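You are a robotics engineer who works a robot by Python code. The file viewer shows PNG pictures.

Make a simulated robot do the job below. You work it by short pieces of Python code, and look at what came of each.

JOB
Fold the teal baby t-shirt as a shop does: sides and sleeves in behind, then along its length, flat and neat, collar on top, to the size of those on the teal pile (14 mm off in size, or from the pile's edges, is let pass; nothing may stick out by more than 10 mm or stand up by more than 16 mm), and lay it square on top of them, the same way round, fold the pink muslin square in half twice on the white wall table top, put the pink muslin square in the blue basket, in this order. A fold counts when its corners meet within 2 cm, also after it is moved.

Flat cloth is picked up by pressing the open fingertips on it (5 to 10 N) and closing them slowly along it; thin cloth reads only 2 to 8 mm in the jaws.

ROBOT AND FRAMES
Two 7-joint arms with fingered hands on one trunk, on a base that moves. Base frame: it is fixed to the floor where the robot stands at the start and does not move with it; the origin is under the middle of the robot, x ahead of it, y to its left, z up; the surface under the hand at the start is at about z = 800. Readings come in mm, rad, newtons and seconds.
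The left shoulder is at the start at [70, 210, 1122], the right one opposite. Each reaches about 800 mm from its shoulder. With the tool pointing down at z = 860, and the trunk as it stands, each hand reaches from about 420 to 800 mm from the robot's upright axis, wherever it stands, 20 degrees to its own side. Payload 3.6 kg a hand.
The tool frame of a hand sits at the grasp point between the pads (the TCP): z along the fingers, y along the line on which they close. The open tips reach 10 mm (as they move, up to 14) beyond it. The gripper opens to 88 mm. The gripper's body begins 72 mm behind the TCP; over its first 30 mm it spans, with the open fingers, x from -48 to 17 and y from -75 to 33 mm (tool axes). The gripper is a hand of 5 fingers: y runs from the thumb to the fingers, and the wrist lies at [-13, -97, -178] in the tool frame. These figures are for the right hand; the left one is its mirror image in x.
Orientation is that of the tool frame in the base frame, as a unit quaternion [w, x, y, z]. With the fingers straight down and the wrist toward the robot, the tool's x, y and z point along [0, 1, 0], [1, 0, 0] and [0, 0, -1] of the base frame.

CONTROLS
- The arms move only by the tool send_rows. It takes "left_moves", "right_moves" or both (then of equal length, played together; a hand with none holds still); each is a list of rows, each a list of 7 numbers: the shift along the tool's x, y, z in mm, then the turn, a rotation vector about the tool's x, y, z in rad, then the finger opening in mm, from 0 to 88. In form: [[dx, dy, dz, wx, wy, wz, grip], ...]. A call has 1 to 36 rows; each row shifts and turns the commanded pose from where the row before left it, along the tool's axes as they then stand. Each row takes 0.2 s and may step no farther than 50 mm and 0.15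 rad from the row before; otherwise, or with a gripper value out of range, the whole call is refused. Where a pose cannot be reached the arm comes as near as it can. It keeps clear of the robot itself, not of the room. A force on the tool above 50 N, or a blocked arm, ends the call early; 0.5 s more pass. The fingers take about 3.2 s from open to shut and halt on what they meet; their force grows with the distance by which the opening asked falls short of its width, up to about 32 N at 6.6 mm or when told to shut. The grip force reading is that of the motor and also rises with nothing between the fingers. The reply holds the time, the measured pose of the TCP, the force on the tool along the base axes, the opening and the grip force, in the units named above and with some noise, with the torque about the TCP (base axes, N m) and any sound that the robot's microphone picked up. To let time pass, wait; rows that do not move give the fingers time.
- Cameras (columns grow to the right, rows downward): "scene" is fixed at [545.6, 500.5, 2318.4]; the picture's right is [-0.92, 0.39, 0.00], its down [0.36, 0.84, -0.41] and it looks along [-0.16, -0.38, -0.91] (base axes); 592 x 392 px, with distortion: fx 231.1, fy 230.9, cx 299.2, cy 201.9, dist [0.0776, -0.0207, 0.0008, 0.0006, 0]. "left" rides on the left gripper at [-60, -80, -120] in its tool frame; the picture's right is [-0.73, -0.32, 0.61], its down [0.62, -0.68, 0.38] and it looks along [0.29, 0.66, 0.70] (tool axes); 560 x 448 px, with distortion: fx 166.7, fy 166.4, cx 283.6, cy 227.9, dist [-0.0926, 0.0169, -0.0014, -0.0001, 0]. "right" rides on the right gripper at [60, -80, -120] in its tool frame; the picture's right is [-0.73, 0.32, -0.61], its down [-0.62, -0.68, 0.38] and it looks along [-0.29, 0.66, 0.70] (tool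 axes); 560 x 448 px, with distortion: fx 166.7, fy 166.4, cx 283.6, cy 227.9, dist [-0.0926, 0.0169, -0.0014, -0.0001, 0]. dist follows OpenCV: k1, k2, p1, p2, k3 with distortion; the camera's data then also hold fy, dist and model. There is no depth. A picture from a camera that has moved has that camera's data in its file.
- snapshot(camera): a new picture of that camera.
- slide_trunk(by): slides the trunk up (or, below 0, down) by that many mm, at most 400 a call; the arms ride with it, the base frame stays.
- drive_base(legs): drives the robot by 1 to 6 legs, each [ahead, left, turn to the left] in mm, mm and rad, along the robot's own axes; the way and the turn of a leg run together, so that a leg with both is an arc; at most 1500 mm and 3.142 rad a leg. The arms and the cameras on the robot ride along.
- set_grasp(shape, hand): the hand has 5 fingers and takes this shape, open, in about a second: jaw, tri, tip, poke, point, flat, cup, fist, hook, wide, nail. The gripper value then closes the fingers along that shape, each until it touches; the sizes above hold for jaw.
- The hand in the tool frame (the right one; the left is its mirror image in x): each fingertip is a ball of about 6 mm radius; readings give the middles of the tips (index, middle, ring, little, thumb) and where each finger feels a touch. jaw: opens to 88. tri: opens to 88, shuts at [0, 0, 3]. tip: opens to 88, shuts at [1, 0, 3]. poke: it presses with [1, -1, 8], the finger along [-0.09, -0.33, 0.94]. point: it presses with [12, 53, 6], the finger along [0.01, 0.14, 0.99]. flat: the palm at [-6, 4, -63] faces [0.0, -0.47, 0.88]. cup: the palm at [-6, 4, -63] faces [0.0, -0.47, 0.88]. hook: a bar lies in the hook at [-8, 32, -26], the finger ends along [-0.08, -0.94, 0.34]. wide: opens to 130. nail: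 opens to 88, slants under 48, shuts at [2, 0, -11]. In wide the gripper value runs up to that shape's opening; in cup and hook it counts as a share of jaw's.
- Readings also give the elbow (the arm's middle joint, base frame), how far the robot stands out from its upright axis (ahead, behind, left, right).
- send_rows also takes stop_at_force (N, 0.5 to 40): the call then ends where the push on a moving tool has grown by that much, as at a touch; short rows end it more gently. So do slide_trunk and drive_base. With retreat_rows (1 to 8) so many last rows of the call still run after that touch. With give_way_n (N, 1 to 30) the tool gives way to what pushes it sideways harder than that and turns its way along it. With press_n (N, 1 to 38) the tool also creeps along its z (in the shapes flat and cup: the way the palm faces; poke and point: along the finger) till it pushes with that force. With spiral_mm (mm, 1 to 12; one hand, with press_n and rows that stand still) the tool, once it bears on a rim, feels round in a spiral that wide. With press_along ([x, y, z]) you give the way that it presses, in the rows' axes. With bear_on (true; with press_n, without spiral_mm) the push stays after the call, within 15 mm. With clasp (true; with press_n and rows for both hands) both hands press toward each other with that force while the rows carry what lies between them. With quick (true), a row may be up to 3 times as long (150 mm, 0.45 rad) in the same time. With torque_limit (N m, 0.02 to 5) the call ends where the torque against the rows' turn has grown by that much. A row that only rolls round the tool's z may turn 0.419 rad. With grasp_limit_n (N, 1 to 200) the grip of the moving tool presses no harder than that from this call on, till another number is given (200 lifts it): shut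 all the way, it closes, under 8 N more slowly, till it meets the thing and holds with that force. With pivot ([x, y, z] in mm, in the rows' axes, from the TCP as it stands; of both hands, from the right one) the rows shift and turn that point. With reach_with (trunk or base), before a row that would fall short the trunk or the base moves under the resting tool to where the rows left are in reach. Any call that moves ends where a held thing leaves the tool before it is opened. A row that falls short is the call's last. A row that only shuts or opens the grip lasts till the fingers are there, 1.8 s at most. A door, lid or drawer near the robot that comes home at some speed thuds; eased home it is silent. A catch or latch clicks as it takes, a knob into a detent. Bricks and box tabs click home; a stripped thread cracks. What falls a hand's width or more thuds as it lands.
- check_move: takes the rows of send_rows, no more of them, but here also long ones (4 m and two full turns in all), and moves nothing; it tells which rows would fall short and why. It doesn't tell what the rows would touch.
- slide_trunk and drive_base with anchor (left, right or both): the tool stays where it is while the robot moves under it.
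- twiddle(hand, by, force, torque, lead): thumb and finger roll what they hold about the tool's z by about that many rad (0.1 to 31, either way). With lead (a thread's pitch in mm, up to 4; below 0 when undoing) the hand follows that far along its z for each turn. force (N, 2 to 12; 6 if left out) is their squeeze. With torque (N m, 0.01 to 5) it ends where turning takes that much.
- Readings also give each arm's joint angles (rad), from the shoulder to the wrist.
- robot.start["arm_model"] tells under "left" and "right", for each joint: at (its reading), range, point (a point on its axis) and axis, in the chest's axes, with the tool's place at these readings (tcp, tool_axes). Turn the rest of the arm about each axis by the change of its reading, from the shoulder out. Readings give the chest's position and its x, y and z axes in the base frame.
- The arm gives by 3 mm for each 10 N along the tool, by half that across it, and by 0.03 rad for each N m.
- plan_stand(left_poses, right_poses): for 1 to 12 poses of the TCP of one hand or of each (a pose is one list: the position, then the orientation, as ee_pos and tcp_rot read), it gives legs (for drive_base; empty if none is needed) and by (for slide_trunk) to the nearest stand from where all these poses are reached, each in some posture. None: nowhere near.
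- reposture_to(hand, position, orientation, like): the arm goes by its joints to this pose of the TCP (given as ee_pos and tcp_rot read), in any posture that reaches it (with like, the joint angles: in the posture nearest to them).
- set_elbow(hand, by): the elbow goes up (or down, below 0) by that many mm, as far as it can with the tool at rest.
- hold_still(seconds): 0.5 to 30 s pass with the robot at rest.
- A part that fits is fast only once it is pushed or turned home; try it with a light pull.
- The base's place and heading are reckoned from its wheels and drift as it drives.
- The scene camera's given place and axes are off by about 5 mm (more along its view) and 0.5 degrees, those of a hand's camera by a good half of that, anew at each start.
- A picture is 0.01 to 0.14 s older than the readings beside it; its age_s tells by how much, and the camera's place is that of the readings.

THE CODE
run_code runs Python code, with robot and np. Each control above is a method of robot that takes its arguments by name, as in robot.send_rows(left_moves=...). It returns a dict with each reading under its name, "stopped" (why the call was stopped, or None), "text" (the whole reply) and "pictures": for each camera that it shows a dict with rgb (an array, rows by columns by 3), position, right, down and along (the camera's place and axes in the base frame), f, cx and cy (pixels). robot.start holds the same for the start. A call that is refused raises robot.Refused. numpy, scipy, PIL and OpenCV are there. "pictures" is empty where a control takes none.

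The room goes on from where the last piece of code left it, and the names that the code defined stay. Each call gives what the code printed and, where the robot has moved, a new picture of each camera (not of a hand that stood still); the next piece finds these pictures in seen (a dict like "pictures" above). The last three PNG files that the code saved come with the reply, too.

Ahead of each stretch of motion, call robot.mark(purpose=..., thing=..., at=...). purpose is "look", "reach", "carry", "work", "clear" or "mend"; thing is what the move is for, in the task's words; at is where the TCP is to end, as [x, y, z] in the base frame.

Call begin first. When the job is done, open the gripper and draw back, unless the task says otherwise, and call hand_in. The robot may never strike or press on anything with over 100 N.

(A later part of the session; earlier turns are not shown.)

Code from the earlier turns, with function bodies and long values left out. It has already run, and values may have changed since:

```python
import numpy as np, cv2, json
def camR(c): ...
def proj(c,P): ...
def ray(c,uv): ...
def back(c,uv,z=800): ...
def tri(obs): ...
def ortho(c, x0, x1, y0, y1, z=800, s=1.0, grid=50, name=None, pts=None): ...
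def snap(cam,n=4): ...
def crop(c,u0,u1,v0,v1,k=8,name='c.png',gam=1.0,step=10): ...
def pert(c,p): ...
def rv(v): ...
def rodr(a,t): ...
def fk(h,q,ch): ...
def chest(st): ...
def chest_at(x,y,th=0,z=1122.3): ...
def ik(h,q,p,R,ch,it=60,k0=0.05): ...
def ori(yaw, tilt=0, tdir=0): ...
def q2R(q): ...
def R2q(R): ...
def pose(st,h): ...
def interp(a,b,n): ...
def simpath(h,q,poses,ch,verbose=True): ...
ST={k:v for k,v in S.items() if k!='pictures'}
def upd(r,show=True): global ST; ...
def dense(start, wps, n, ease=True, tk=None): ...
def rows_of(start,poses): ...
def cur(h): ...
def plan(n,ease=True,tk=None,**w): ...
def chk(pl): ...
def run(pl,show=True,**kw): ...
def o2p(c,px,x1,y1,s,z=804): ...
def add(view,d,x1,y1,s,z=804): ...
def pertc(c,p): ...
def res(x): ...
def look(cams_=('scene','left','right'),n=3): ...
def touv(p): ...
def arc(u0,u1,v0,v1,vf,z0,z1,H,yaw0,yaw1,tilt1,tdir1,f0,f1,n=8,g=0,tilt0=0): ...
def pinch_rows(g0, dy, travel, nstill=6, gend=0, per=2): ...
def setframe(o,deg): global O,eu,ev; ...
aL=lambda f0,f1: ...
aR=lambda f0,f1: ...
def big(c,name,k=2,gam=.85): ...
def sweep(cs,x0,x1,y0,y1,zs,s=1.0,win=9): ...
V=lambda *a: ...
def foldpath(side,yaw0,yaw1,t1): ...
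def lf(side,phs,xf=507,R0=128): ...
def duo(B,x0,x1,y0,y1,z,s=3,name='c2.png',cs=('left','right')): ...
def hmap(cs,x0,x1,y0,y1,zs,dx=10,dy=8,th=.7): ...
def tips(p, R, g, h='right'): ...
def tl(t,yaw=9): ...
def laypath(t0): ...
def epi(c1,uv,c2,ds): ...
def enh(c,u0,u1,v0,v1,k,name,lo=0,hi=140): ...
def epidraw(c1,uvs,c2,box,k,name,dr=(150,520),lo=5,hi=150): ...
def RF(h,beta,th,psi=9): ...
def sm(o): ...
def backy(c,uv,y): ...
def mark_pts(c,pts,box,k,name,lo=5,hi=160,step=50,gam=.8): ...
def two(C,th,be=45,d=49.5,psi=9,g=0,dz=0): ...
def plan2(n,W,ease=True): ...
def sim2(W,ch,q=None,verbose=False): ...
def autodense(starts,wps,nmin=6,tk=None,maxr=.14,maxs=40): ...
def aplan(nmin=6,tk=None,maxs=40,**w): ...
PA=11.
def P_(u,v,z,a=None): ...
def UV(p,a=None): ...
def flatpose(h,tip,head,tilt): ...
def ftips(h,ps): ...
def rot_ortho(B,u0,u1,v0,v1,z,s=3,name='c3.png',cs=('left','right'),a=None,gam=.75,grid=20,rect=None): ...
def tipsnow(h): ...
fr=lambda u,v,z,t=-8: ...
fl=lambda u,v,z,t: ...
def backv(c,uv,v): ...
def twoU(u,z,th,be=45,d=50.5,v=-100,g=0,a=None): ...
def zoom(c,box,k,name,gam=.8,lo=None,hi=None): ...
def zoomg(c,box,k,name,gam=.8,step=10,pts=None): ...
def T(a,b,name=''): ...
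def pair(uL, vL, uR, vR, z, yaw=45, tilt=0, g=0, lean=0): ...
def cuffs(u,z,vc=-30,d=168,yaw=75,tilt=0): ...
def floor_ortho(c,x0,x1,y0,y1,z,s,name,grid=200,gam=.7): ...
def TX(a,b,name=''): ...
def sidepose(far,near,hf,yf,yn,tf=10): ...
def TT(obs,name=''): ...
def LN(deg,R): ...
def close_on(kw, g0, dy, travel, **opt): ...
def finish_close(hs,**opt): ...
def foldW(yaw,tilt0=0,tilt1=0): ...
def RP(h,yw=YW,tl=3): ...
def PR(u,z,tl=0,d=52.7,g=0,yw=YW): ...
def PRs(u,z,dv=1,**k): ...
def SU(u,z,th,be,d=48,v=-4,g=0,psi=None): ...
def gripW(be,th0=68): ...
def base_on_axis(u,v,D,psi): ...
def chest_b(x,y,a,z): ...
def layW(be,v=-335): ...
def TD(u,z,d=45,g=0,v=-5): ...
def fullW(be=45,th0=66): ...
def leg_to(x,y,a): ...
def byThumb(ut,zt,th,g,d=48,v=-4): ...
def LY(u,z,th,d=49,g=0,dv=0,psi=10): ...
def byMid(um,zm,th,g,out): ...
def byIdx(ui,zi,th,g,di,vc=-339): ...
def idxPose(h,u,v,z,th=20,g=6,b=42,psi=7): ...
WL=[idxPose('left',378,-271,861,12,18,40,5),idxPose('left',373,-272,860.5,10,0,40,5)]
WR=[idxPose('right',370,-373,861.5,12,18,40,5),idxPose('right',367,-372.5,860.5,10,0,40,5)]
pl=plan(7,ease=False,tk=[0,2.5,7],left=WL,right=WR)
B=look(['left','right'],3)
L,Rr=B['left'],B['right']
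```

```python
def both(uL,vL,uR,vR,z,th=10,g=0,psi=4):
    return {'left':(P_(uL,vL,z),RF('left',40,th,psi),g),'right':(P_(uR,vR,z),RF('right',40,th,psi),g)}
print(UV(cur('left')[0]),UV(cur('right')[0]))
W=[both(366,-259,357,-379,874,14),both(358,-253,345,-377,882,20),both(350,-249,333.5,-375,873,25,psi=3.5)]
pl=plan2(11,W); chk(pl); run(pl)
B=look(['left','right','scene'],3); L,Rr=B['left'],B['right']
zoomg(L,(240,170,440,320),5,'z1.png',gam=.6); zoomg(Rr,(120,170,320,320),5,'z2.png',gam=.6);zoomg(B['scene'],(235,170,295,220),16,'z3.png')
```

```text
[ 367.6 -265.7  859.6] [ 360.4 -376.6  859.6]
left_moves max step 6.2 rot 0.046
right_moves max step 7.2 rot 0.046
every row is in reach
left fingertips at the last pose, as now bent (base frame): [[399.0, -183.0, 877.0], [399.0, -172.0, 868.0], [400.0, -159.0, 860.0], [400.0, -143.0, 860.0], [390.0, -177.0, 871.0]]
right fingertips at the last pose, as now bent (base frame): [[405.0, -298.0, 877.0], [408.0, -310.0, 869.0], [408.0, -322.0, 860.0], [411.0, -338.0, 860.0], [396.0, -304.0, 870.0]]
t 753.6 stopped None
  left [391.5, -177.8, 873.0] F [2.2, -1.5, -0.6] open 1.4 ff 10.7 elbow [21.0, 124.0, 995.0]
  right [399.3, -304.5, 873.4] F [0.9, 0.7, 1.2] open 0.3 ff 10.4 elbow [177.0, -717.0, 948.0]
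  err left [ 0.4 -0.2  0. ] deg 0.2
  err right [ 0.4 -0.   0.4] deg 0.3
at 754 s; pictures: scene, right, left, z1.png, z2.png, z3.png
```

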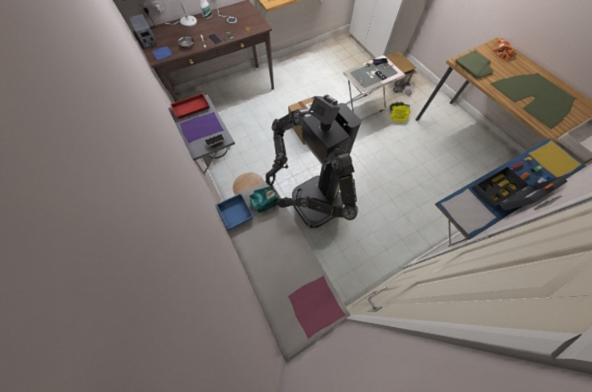

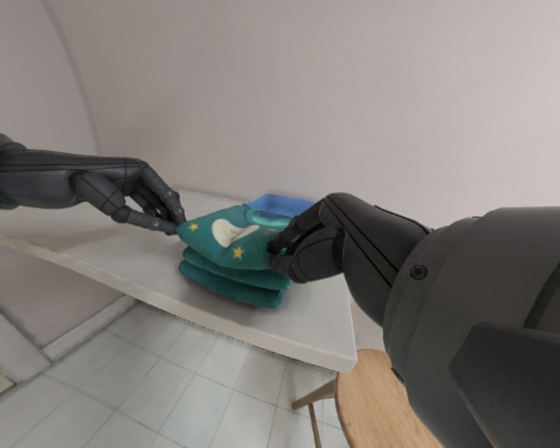

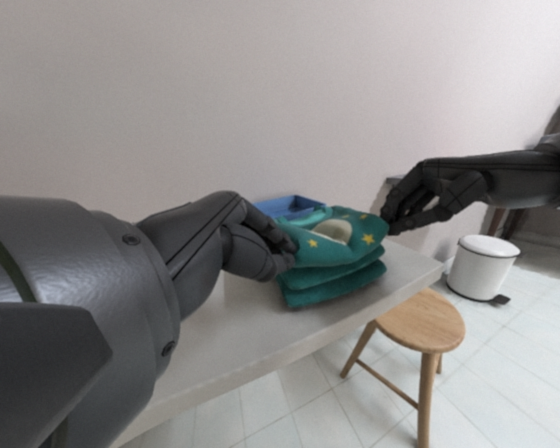

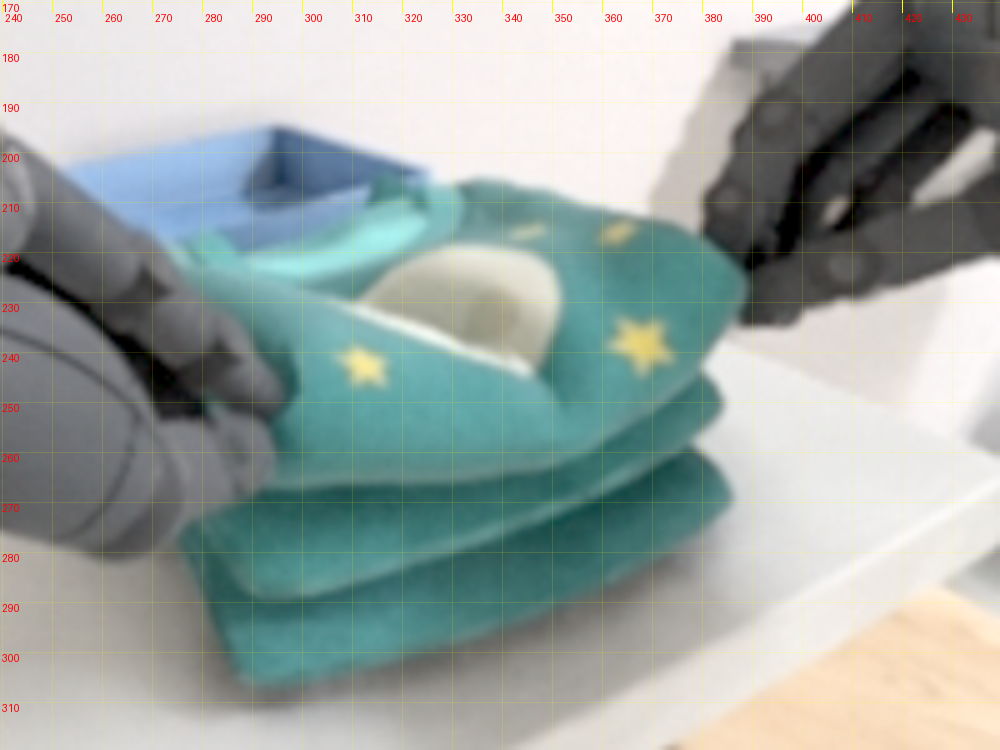

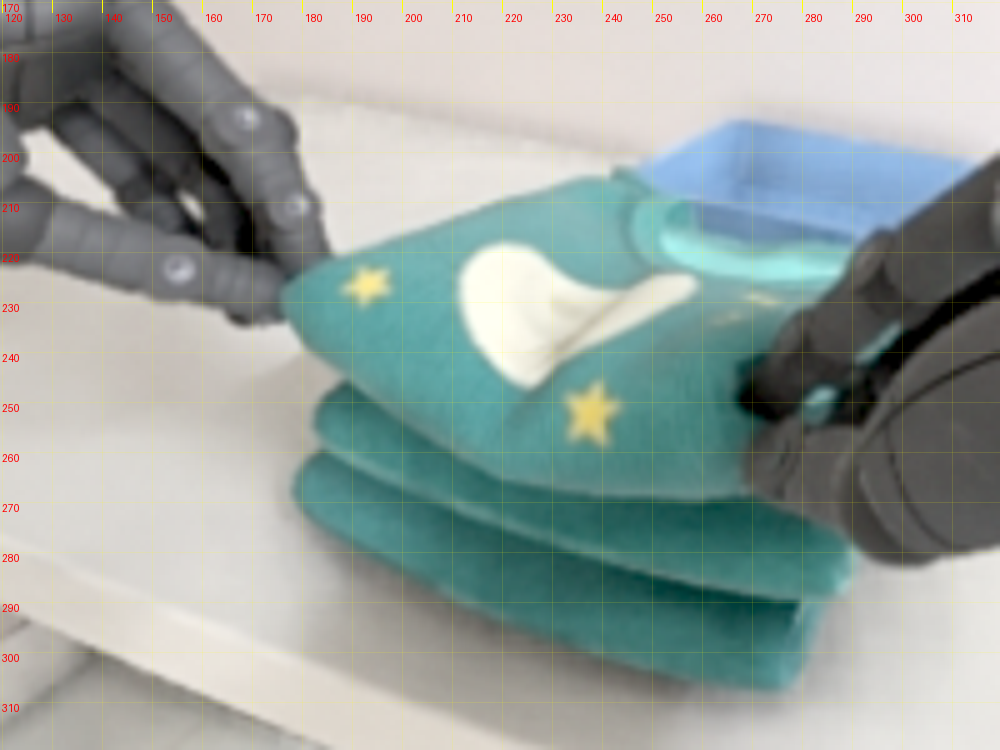

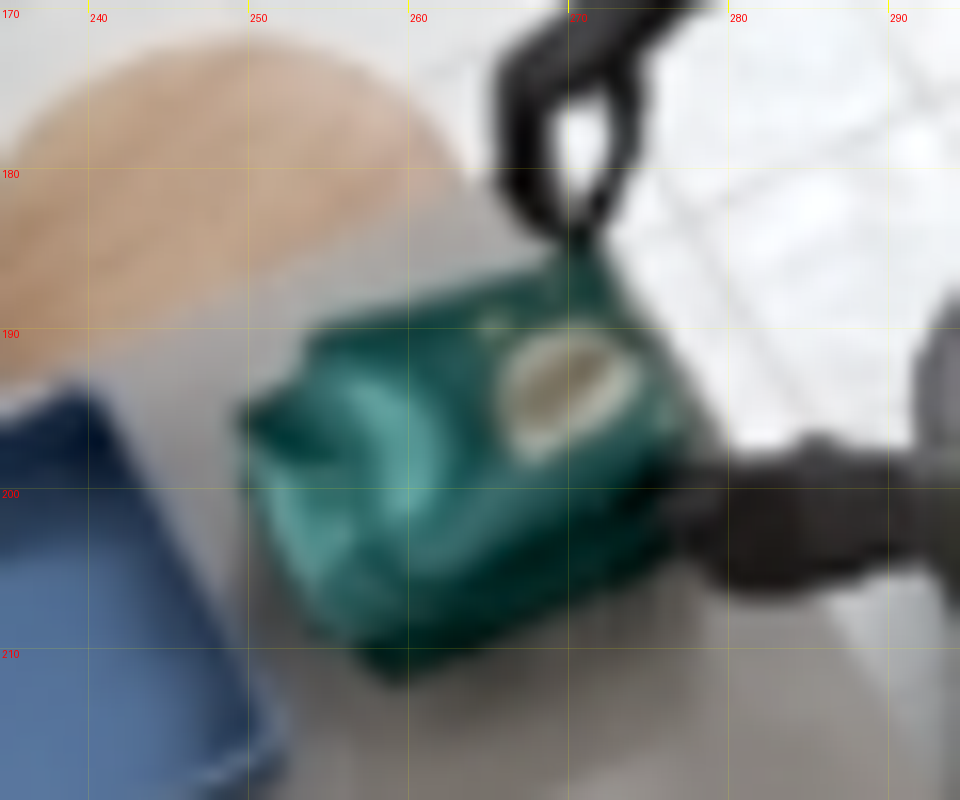

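```python
TT([(L,(312.2,243)),(Rr,(193.2,226.6))],'BL star was 369,-284')
TT([(L,(368,238.8)),(Rr,(238,252.4))],'BR star was 361,-343')
TT([(L,(345.4,216)),(Rr,(271.6,229.2))],'star was 417,-362')
TT([(L,(363,216.2)),(Rr,(265.5,233))],'small star was 386,-365')
TT([(L,(346,244.5)),(Rr,(225.5,246.6))],'moon bottom')
TT([(L,(283,216.5)),(Rr,(256,209.5))],'neck L was 509,-297')
TT([(L,(384,250)),(Rr,(279,290))],'mid R corner was 347,-383')
TT([(L,(290,288)),(Rr,(182,254))],'mid L corner was 364,-244')
TT([(L,(386,269)),(Rr,(276,306))],'bottom R corner was 336,-376')
print(tipsnow('left'),tipsnow('right'))
```

```text
BL star was 369,-284 [ 349. -277.  879.] [[-0.1, -0.4], [-0.1, 0.3]]
BR star was 361,-343 [ 333. -335.  870.] [[-0.1, -0.3], [-0.1, 0.3]]
star was 417,-362 [ 386. -355.  877.] [[-0.1, -0.3], [-0.1, 0.3]]
small star was 386,-365 [ 357. -354.  884.] [[-0.1, -0.4], [-0.1, 0.4]]
moon bottom [ 345. -316.  866.] [[-0.2, -0.6], [-0.2, 0.6]]
neck L was 509,-297 [ 481. -305.  867.] [[-0.1, -0.6], [-0.1, 0.6]]
mid R corner was 347,-383 [ 340. -379.  834.] [[1.1, 1.9], [0.7, -2.6]]
mid L corner was 364,-244 [ 356. -250.  832.] [[-0.4, -1.4], [-0.5, 1.1]]
bottom R corner was 336,-376 [ 335. -379.  810.] [[-0.1, -0.2], [-0.1, 0.3]]
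[[355.1, -255.9, 876.1], [357.9, -244.6, 867.9], [359.6, -231.9, 859.4], [364.2, -217.5, 859.8], [349.8, -248.0, 872.0]] [[341.6, -369.0, 877.2], [338.9, -382.3, 867.4], [338.8, -393.5, 859.9], [338.4, -409.5, 860.2], [331.5, -373.9, 870.4]]
at 754 s; pictures: none, as the robot has not moved
```

```python
W=[both(350,-246,333.5,-378,866,25,psi=3.5),both(350,-243.5,333.5,-380.5,861,25,psi=3.5)]
pl=plan2(5,W); run(pl)
W=[both(346,-240,329,-384,861,22,16,3.5),both(346,-220,327,-404,864,20,22,3.5),both(368,-212,350,-418,900,12,22,3.5),both(420,-225,405,-425,935,0,22,3.5)]
pl=plan(15,ease=False,tk=[0,4,7,11,15],**{h:[w[h] for w in W] for h in ('left','right')}); chk(pl); run(pl)
B=look(['left','right','scene'],4); L,Rr=B['left'],B['right']
zoomg(L,(250,190,430,370),6,'z1.png',gam=.65); zoomg(Rr,(130,190,310,370),6,'z2.png',gam=.65)
rot_ortho(B,300,560,-440,-220,[860,860],s=2.6,name='o.png')
```

```text
t 755.2 stopped None
  left [389.4, -172.4, 860.5] F [1.7, -2.0, -0.9] open 1.4 ff 9.9 elbow [14.0, 121.9, 991.0]
  right [400.1, -309.8, 860.7] F [1.1, 0.3, 1.4] open 0.3 ff 9.6 elbow [170.0, -719.0, 946.0]
  err left [-0.6 -0.2 -0.5] deg 0.2
  err right [ 0.1  0.1 -0.3] deg 0.2
left_moves max step 19.0 rot 0.052
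right_moves max step 19.1 rot 0.052
every row is in reach
left fingertips at the last pose, as now bent (base frame): [[463.0, -146.0, 935.0], [459.0, -134.0, 928.0], [455.0, -122.0, 920.0], [456.0, -106.0, 920.0], [454.0, -139.0, 934.0]]
right fingertips at the last pose, as now bent (base frame): [[486.0, -333.0, 935.0], [482.0, -347.0, 927.0], [481.0, -358.0, 920.0], [483.0, -374.0, 919.0], [476.0, -339.0, 933.0]]
t 758.9 stopped None
  left [455.6, -139.8, 935.6] F [1.6, -1.2, -1.7] open 23.5 ff 0.0 elbow [114.0, 148.0, 1107.0]
  right [478.3, -339.7, 934.6] F [0.0, 0.0, 0.1] open 21.4 ff 0.0 elbow [260.0, -734.0, 1040.0]
  err left [0.4 0.9 0.6] deg 0.3
  err right [-0.4  0.2 -0.4] deg 0.4
at 759 s; pictures: scene, right, left, z1.png, z2.png, o.png
```

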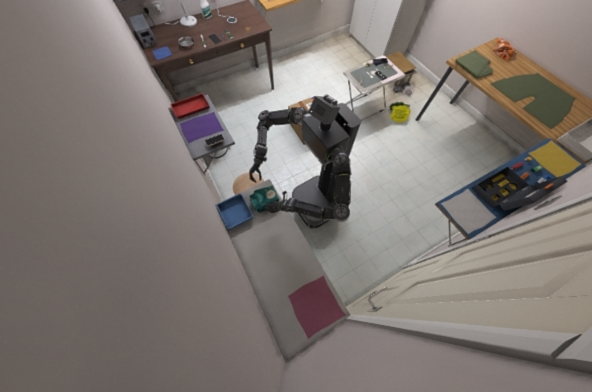

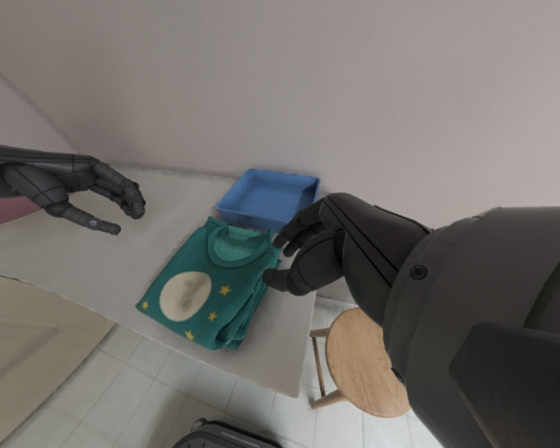

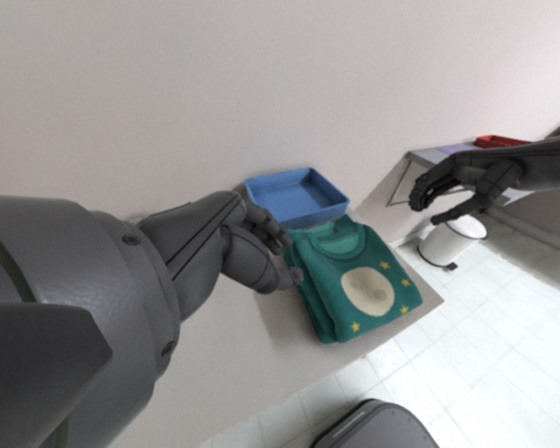

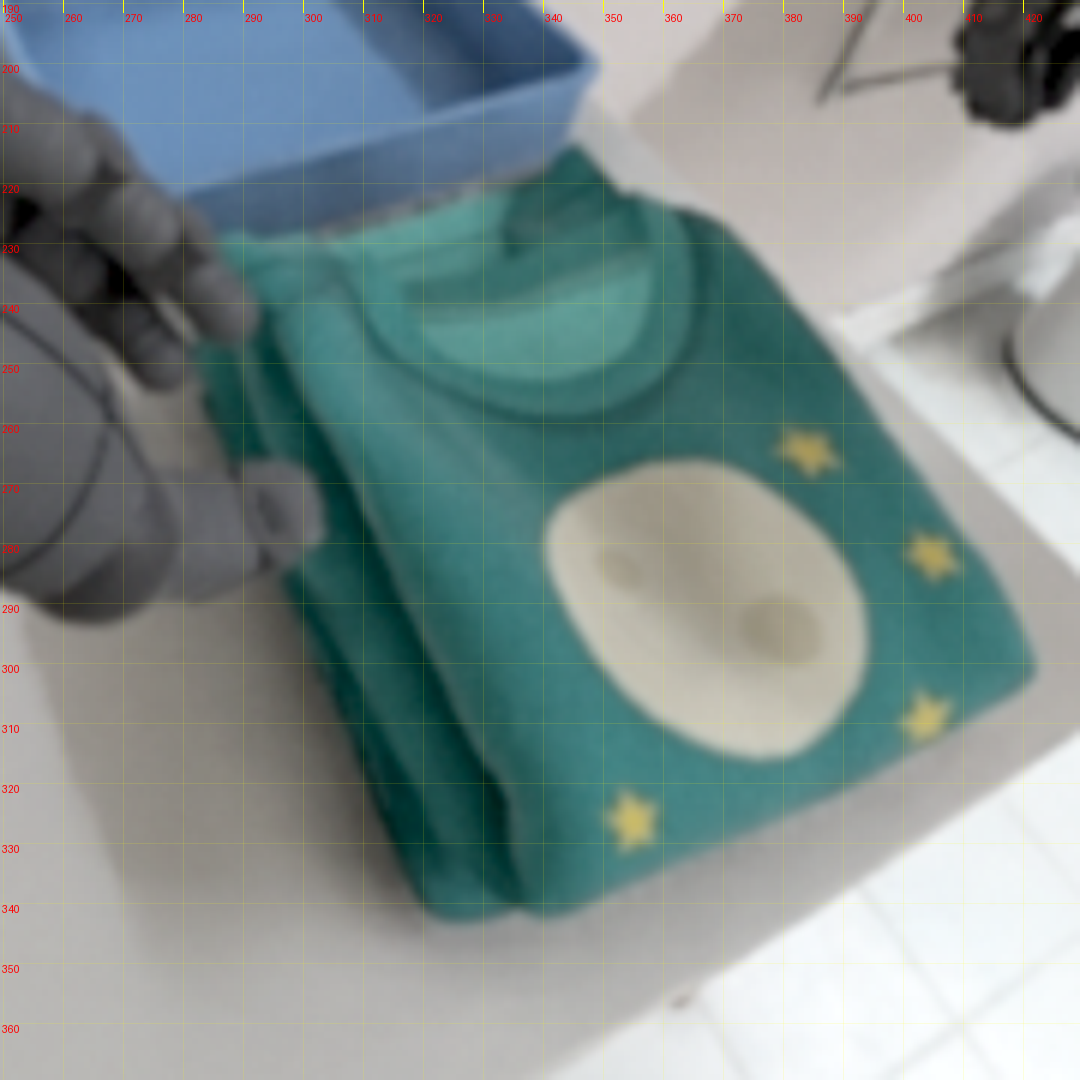

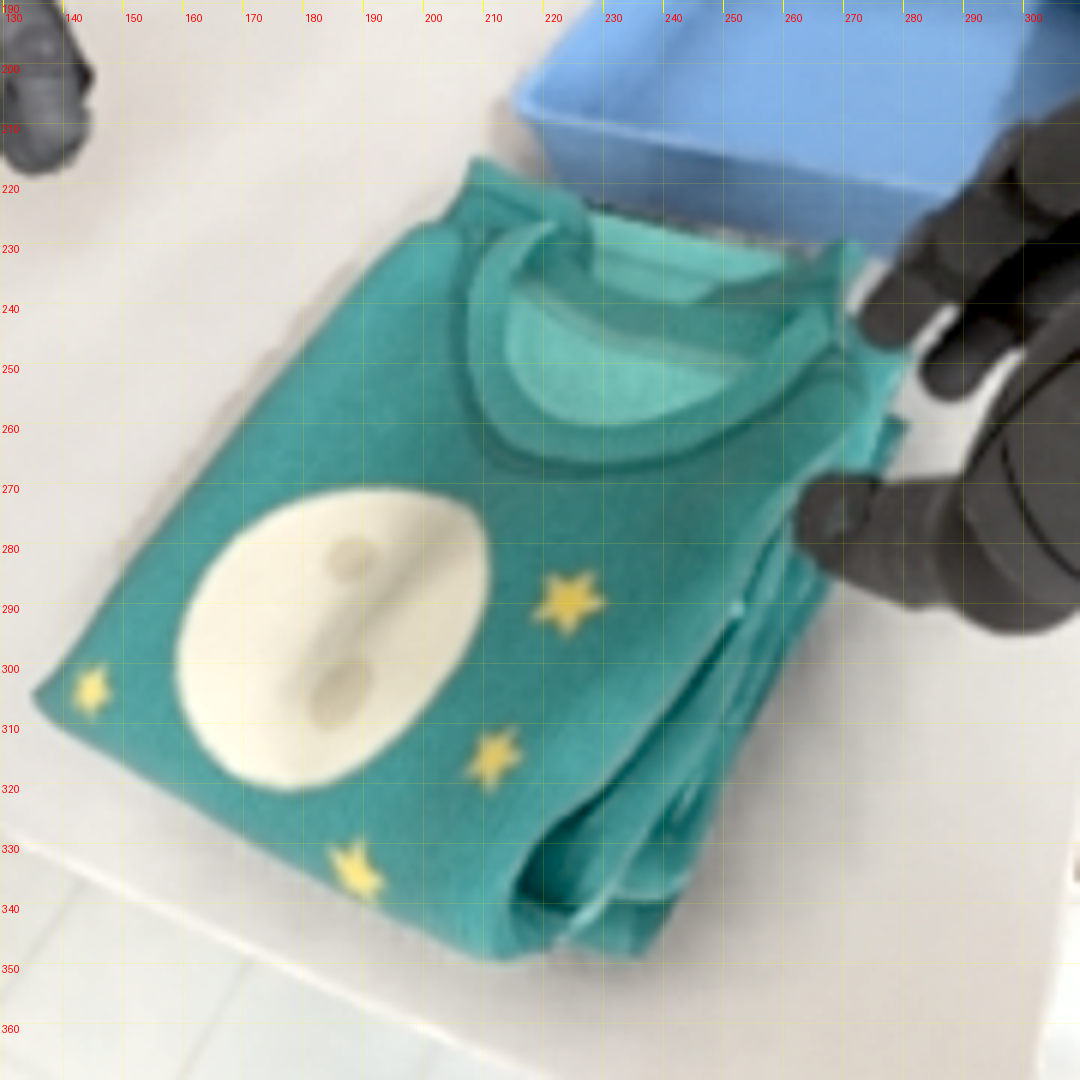

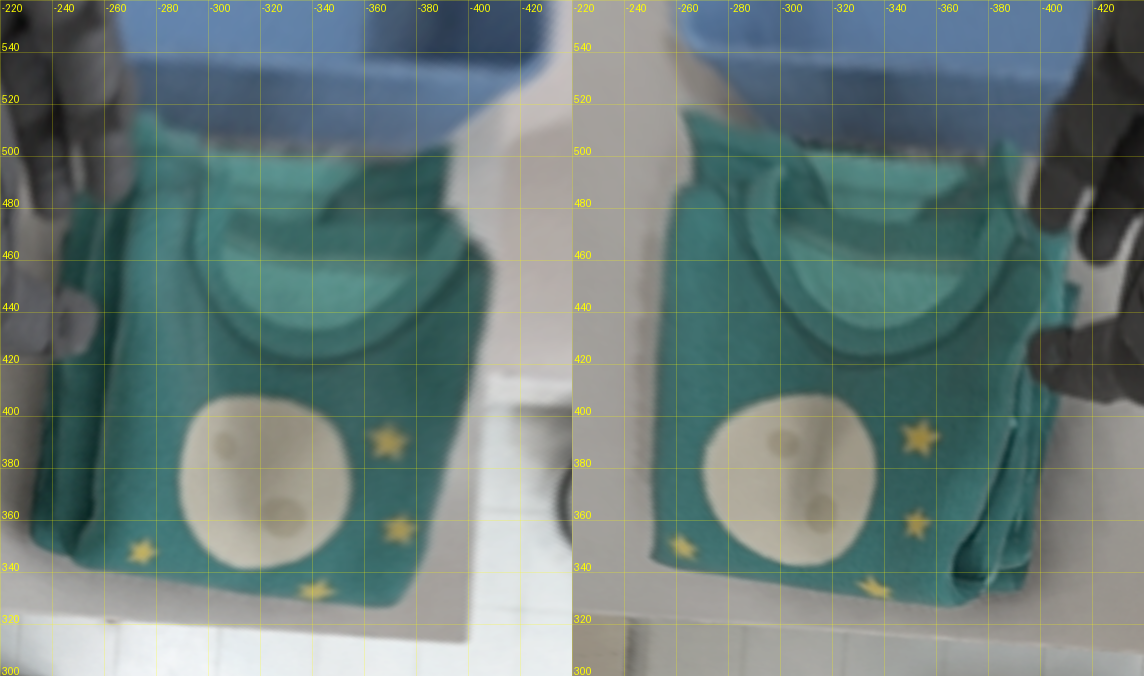

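```python
TT([(L,(294,240)),(Rr,(199,227))],'shoulder L')
TT([(L,(306,232)),(Rr,(222,227))],'neck L')
TT([(L,(357,221.5)),(Rr,(266,240))],'neck R')
TT([(L,(371,227)),(Rr,(273,254))],'shoulder R')
TT([(L,(288,228)),(Rr,(208,215.5))],'hem L')
TT([(L,(345,213.5)),(Rr,(271,229.5))],'hem R')
TT([(L,(340,253)),(Rr,(228,260))],'front neck')
TT([(L,(384.3,264.8)),(Rr,(224.3,289.6))],'star')
TT([(L,(405,282)),(Rr,(211.7,315.8))],'small star')
TT([(L,(355,326.3)),(Rr,(144.7,304.7))],'BL star')
TT([(L,(404,309)),(Rr,(189,334.7))],'BR star')
TT([(L,(352.8,284.5)),(Rr,(188,282.7))],'upper crater')
TT([(L,(379.8,294.5)),(Rr,(186.3,305))],'lower crater')
TT([(L,(336,341)),(Rr,(135,305))],'top L corner')
for z in (832,838): print(z,'mid shoulders',UV(back(L,np.array([281.5,246.]),z)).round(),UV(back(Rr,np.array([281,248.]),z)).round(),'mid R near',UV(back(Rr,np.array([243,338.]),z)).round())
```

```text
shoulder L [ 481. -269.  870.] [[0.3, 0.9], [0.2, -0.9]]
neck L [ 497. -301.  859.] [[0.1, 0.2], [0.1, -0.2]]
neck R [ 472. -388.  870.] [[-0.2, -0.7], [-0.2, 0.8]]
shoulder R [ 452. -403.  867.] [[-0.1, -0.3], [-0.1, 0.4]]
hem L [ 507. -272.  872.] [[0.1, 0.3], [0.1, -0.3]]
hem R [ 501. -388.  864.] [[-0.0, -0.2], [-0.0, 0.2]]
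front neck [ 442. -333.  847.] [[0.1, 0.2], [0.1, -0.2]]
star [ 387. -359.  872.] [[-0.1, -0.1], [-0.1, 0.2]]
small star [ 355. -360.  876.] [[-0.0, -0.0], [-0.0, 0.0]]
BL star [ 348. -271.  869.] [[-0.1, -0.2], [-0.1, 0.2]]
BR star [ 333. -339.  864.] [[-0.1, -0.2], [-0.1, 0.2]]
upper crater [ 388. -304.  864.] [[-0.1, -0.2], [-0.1, 0.2]]
lower crater [ 360. -322.  870.] [[-0.0, -0.1], [-0.0, 0.1]]
top L corner [ 346. -248.  857.] [[0.0, 0.0], [0.0, -0.0]]
832 mid shoulders [[ 507. -260.  832.]] [[ 492. -406.  832.]] mid R near [[ 348. -389.  832.]]
838 mid shoulders [[ 503. -258.  838.]] [[ 487. -407.  838.]] mid R near [[ 347. -391.  838.]]
at 759 s; pictures: none, as the robot has not moved
```

```python
PL,PRr=PA+5,PA-20
def sh(zi,g=20,th=-5,du=0):
    return {'left':idxPose('left',496+du,-278,zi,th,g,28,PL),'right':idxPose('right',480+du,-395,zi,th,g,28,PRr)}
W=[sh(900,du=-8),sh(862)]
print(UV(tips(*W[-1]['left'],'left')).round().tolist(),UV(tips(*W[-1]['right'],'right')).round().tolist())
pl=plan2(12,W); chk(pl)
robot.mark(purpose='mend',thing='teal baby t-shirt (draw the collar half forward over the hem)',at=P_(490,-333,868).round().tolist())
run(pl); print(tipsnow('left'),tipsnow('right'))
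B=look(['left','right'],3); L,Rr=B['left'],B['right']
zoomg(L,(240,160,420,320),6,'z1.png',gam=.6); zoomg(Rr,(140,160,320,320),6,'z2.png',gam=.6)
```

```text
[[496.0, -278.0, 862.0], [494.0, -266.0, 856.0], [494.0, -253.0, 852.0], [494.0, -236.0, 855.0], [463.0, -276.0, 864.0]] [[480.0, -395.0, 862.0], [476.0, -406.0, 856.0], [471.0, -419.0, 852.0], [467.0, -435.0, 855.0], [447.0, -388.0, 864.0]]
left_moves max step 15.0 rot 0.060
right_moves max step 13.4 rot 0.061
every row is in reach
left fingertips at the last pose, as now bent (base frame): [[541.0, -179.0, 862.0], [537.0, -167.0, 855.0], [533.0, -154.0, 852.0], [531.0, -137.0, 854.0], [506.0, -183.0, 864.0]]
right fingertips at the last pose, as now bent (base frame): [[548.0, -297.0, 863.0], [546.0, -309.0, 855.0], [543.0, -323.0, 852.0], [543.0, -339.0, 855.0], [513.0, -296.0, 863.0]]
t 762.0 stopped None
  left [523.0, -177.8, 864.0] F [1.0, -0.7, -0.2] open 19.4 ff 0.0 elbow [196.0, 79.0, 1074.0]
  right [530.9, -299.6, 864.2] F [0.2, 0.6, 1.8] open 20.1 ff 0.0 elbow [304.0, -644.0, 1013.0]
  err left [-0.1 -0.6 -0.4] deg 0.2
  err right [ 0.9 -0.4 -0.2] deg 0.3
[[495.6, -279.4, 862.0], [494.2, -266.9, 855.8], [492.3, -252.9, 851.5], [493.1, -236.5, 854.3], [463.2, -276.5, 863.6]] [[480.9, -395.5, 862.4], [476.1, -407.3, 855.0], [471.0, -419.4, 852.1], [468.2, -435.4, 854.6], [447.9, -388.2, 863.0]]
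at 762 s; pictures: scene, right, left, z1.png, z2.png
```

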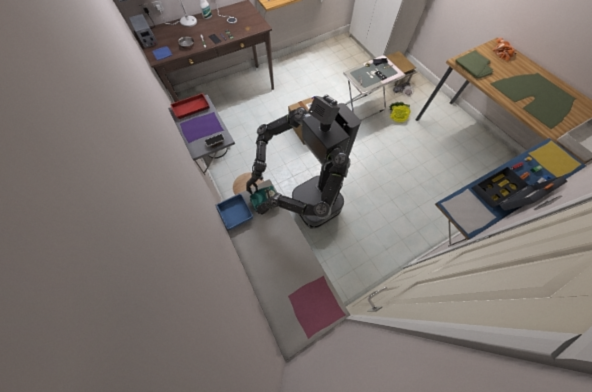

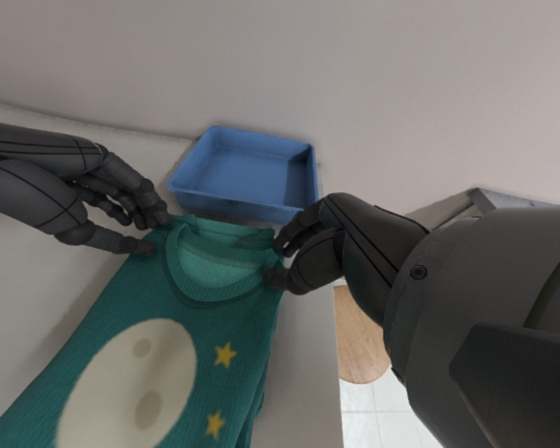

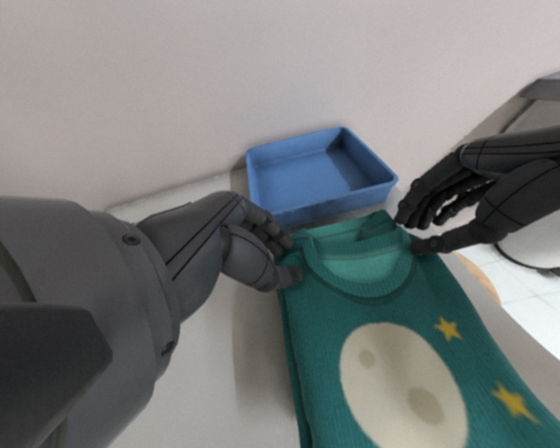

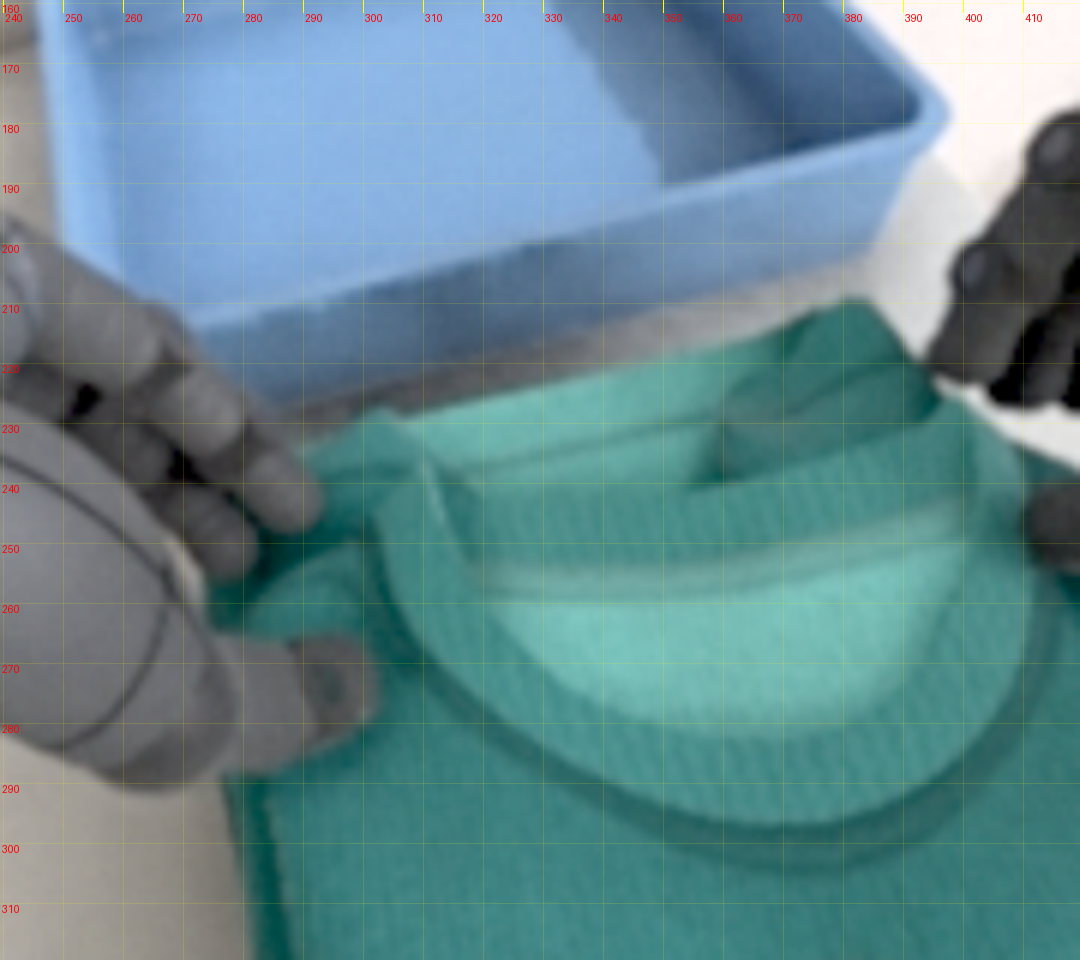

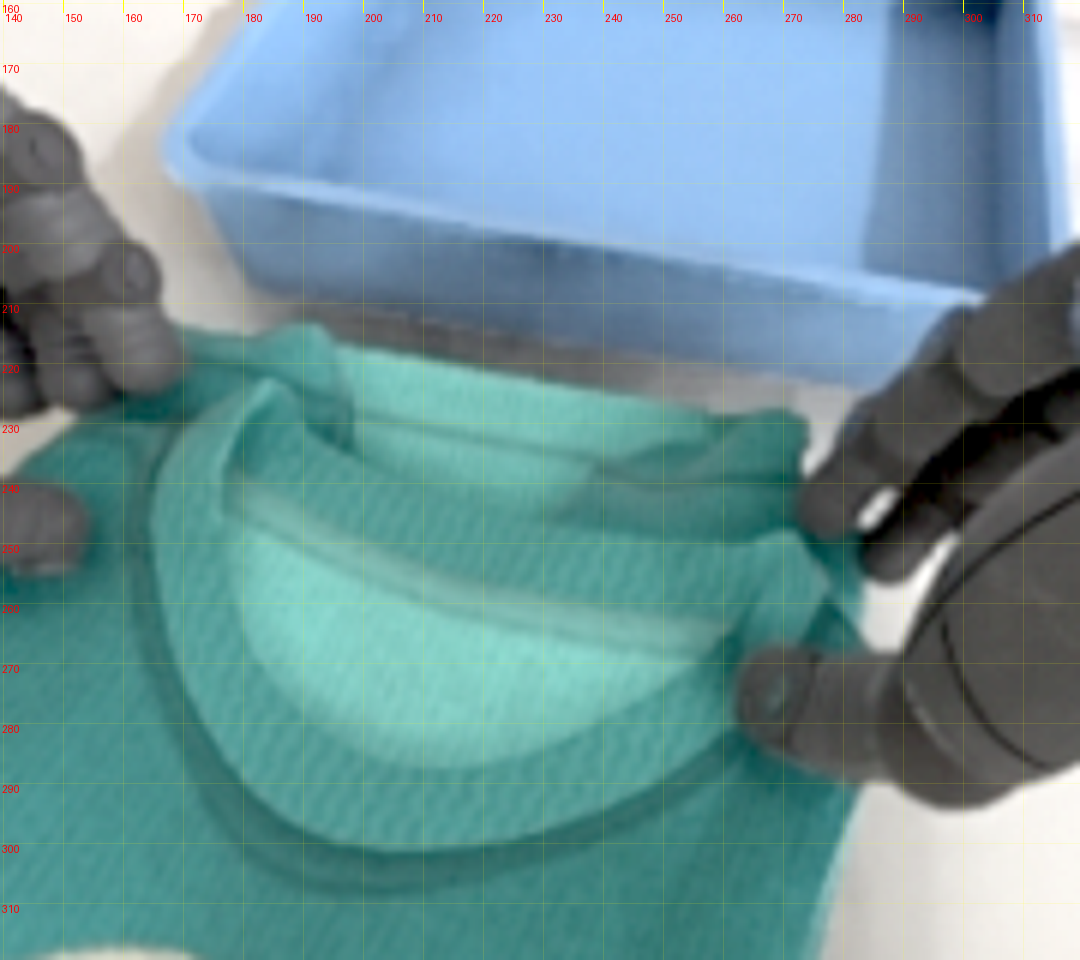

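```python
W=[sh(859.5,g=17),sh(859,g=0,du=-2)]
pl=plan(8,ease=False,tk=[0,2,8],**{h:[w[h] for w in W] for h in ('left','right')})
for h in pl: pl[h]=pl[h]+[pl[h][-1]]*3
run(pl,grasp_limit_n=10); finish_close(['left','right'],grasp_limit_n=10); print(tipsnow('left'),tipsnow('right'))
B=look(['left','right'],3); L,Rr=B['left'],B['right']
zoomg(L,(250,180,440,320),6,'z1.png',gam=.6); zoomg(Rr,(120,180,310,320),6,'z2.png',gam=.6)
```

```text
t 764.2 stopped None
  left [530.6, -174.3, 860.7] F [0.6, -0.8, -0.7] open 4.1 ff 9.5 elbow [199.0, 76.0, 1073.0]
  right [537.7, -301.4, 860.3] F [0.3, 0.2, 1.3] open 4.8 ff 9.6 elbow [304.0, -642.0, 1012.0]
  err left [-0.2  0.6  0.2] deg 0.4
  err right [-0.2 -0.2 -0.2] deg 0.4
[[494.1, -278.3, 860.8], [492.0, -264.7, 854.4], [486.5, -252.0, 850.3], [487.8, -235.6, 852.9], [487.6, -272.7, 860.9]] [[477.4, -394.7, 858.5], [472.0, -405.9, 853.6], [465.4, -418.5, 848.7], [460.5, -432.9, 852.1], [470.1, -397.9, 861.0]]
at 764 s; pictures: scene, right, left, z1.png, z2.png
```

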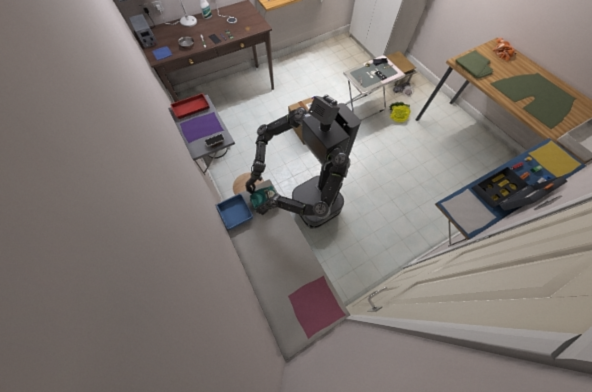

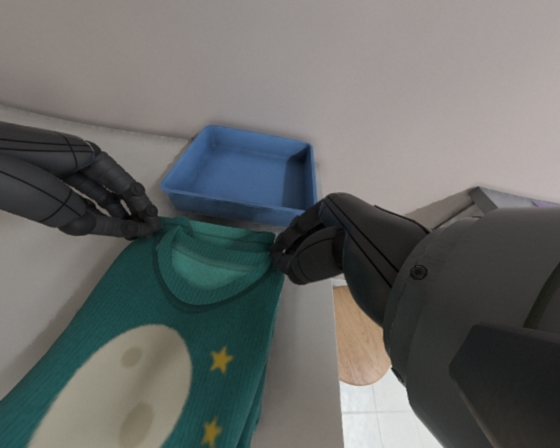

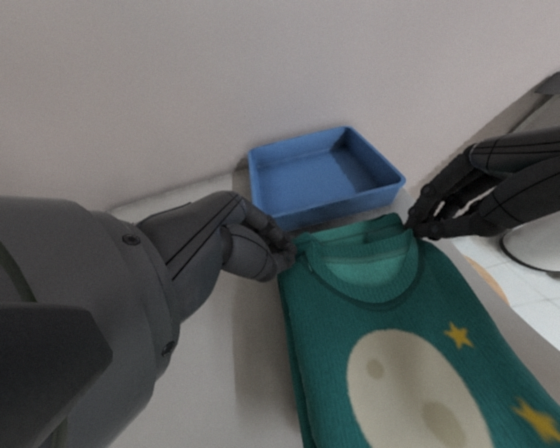

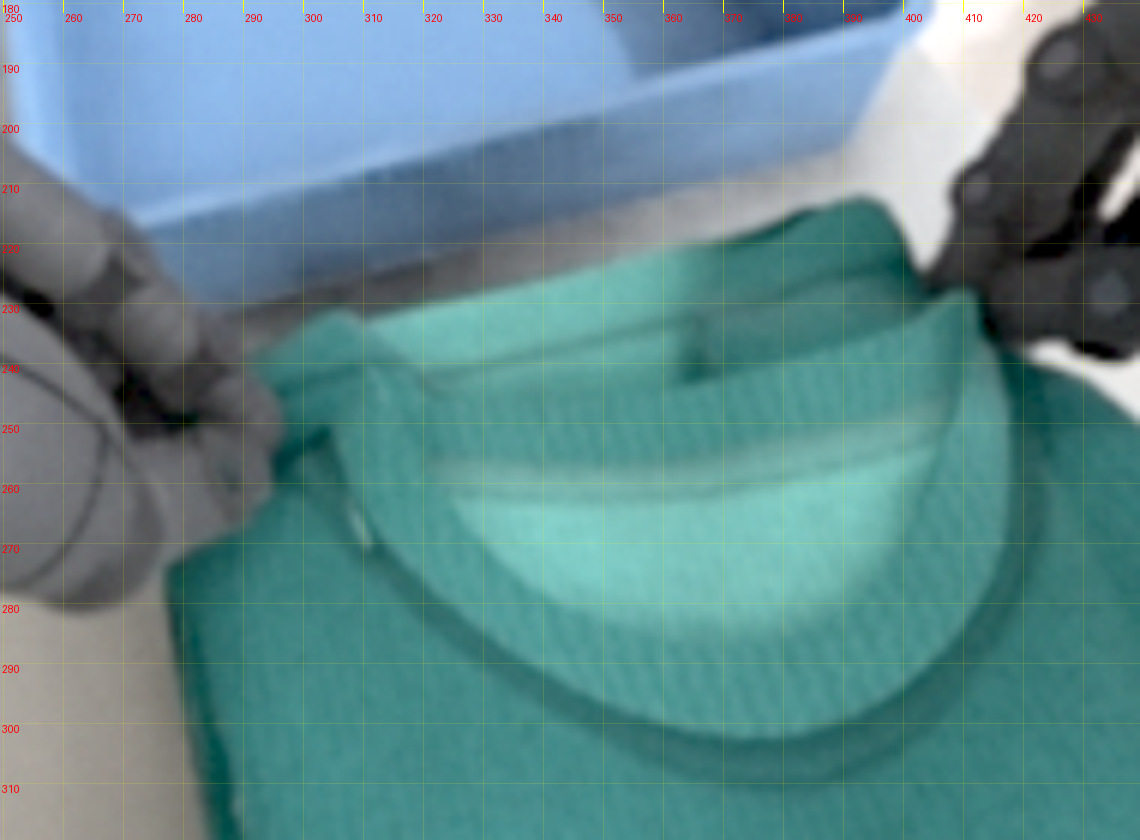

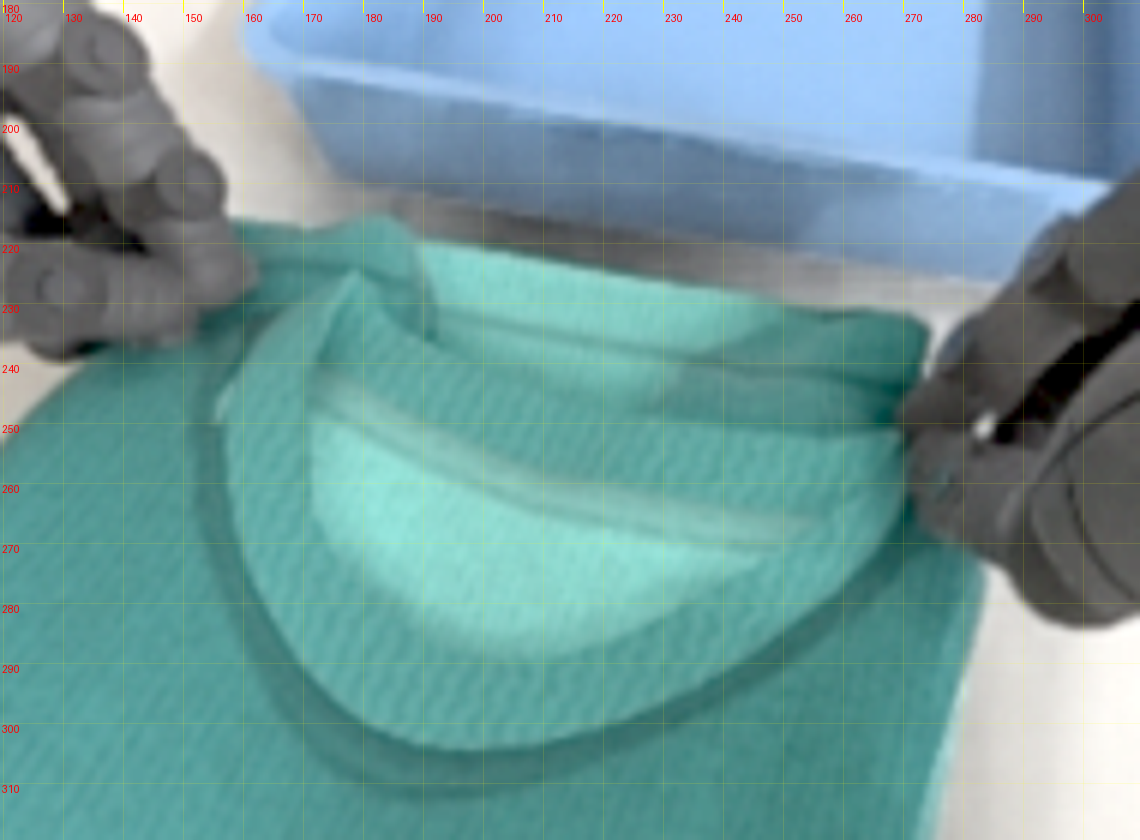

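```python
def sh(zi,g=20,th=-6,du=0,b=16,dv=0,duR=0):
    return {'left':idxPose('left',499+du,-279+dv,zi,th,g,b,PA-3),'right':idxPose('right',483+du+duR,-395-dv,zi,th,g,b,PA-12)}
W=[sh(871,g=4,b=24,du=-3),sh(872,g=20,b=17),sh(855.5)]
print(UV(tips(*W[-1]['left'],'left')).round().tolist(),UV(tips(*W[-1]['right'],'right')).round().tolist())
pl=plan(13,ease=False,tk=[0,3,8,13],**{h:[w[h] for w in W] for h in ('left','right')}); chk(pl)
for h in pl: pl[h]=pl[h]+[pl[h][-1]]*2
run(pl); print(tipsnow('left'),tipsnow('right'),ST.get('left_mean force'),ST.get('right_mean force'))
B=look(['left','right'],3); L,Rr=B['left'],B['right']
zoomg(L,(250,170,440,310),6,'z1.png',gam=.6); zoomg(Rr,(120,170,310,310),6,'z2.png',gam=.6)
```

```text
[[499.0, -279.0, 856.0], [499.0, -266.0, 852.0], [501.0, -252.0, 851.0], [503.0, -237.0, 858.0], [467.0, -272.0, 860.0]] [[483.0, -395.0, 856.0], [480.0, -407.0, 852.0], [478.0, -421.0, 851.0], [476.0, -437.0, 858.0], [450.0, -393.0, 860.0]]
left_moves max step 5.5 rot 0.055
right_moves max step 5.7 rot 0.056
every row is in reach
left fingertips at the last pose, as now bent (base frame): [[534.0, -181.0, 857.0], [531.0, -167.0, 854.0], [525.0, -154.0, 852.0], [526.0, -138.0, 858.0], [527.0, -176.0, 859.0]]
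right fingertips at the last pose, as now bent (base frame): [[540.0, -295.0, 857.0], [538.0, -309.0, 855.0], [536.0, -323.0, 853.0], [537.0, -338.0, 859.0], [534.0, -301.0, 861.0]]
t 767.6 stopped None
  left [526.5, -175.8, 859.5] F [0.9, -0.4, 1.2] open 20.1 ff 0.1 elbow [219.0, 63.0, 1094.0]
  right [533.9, -300.0, 859.5] F [-0.2, 0.5, 1.4] open 20.1 ff 0.1 elbow [323.0, -625.0, 1033.0]
  err left [-0.3 -0.2  0.2] deg 0.4
  err right [0.2 0.6 0.2] deg 0.5
[[498.6, -279.5, 856.7], [498.4, -265.6, 852.3], [500.0, -251.6, 851.9], [502.5, -236.9, 856.7], [466.9, -272.9, 859.3]] [[483.2, -394.0, 856.3], [480.2, -407.3, 852.6], [478.6, -421.6, 851.0], [476.2, -436.7, 857.1], [450.9, -392.3, 859.1]] [0.74, -0.42, 1.05] [-0.39, 0.41, 1.76]
at 768 s; pictures: scene, right, left, z1.png, z2.png
```

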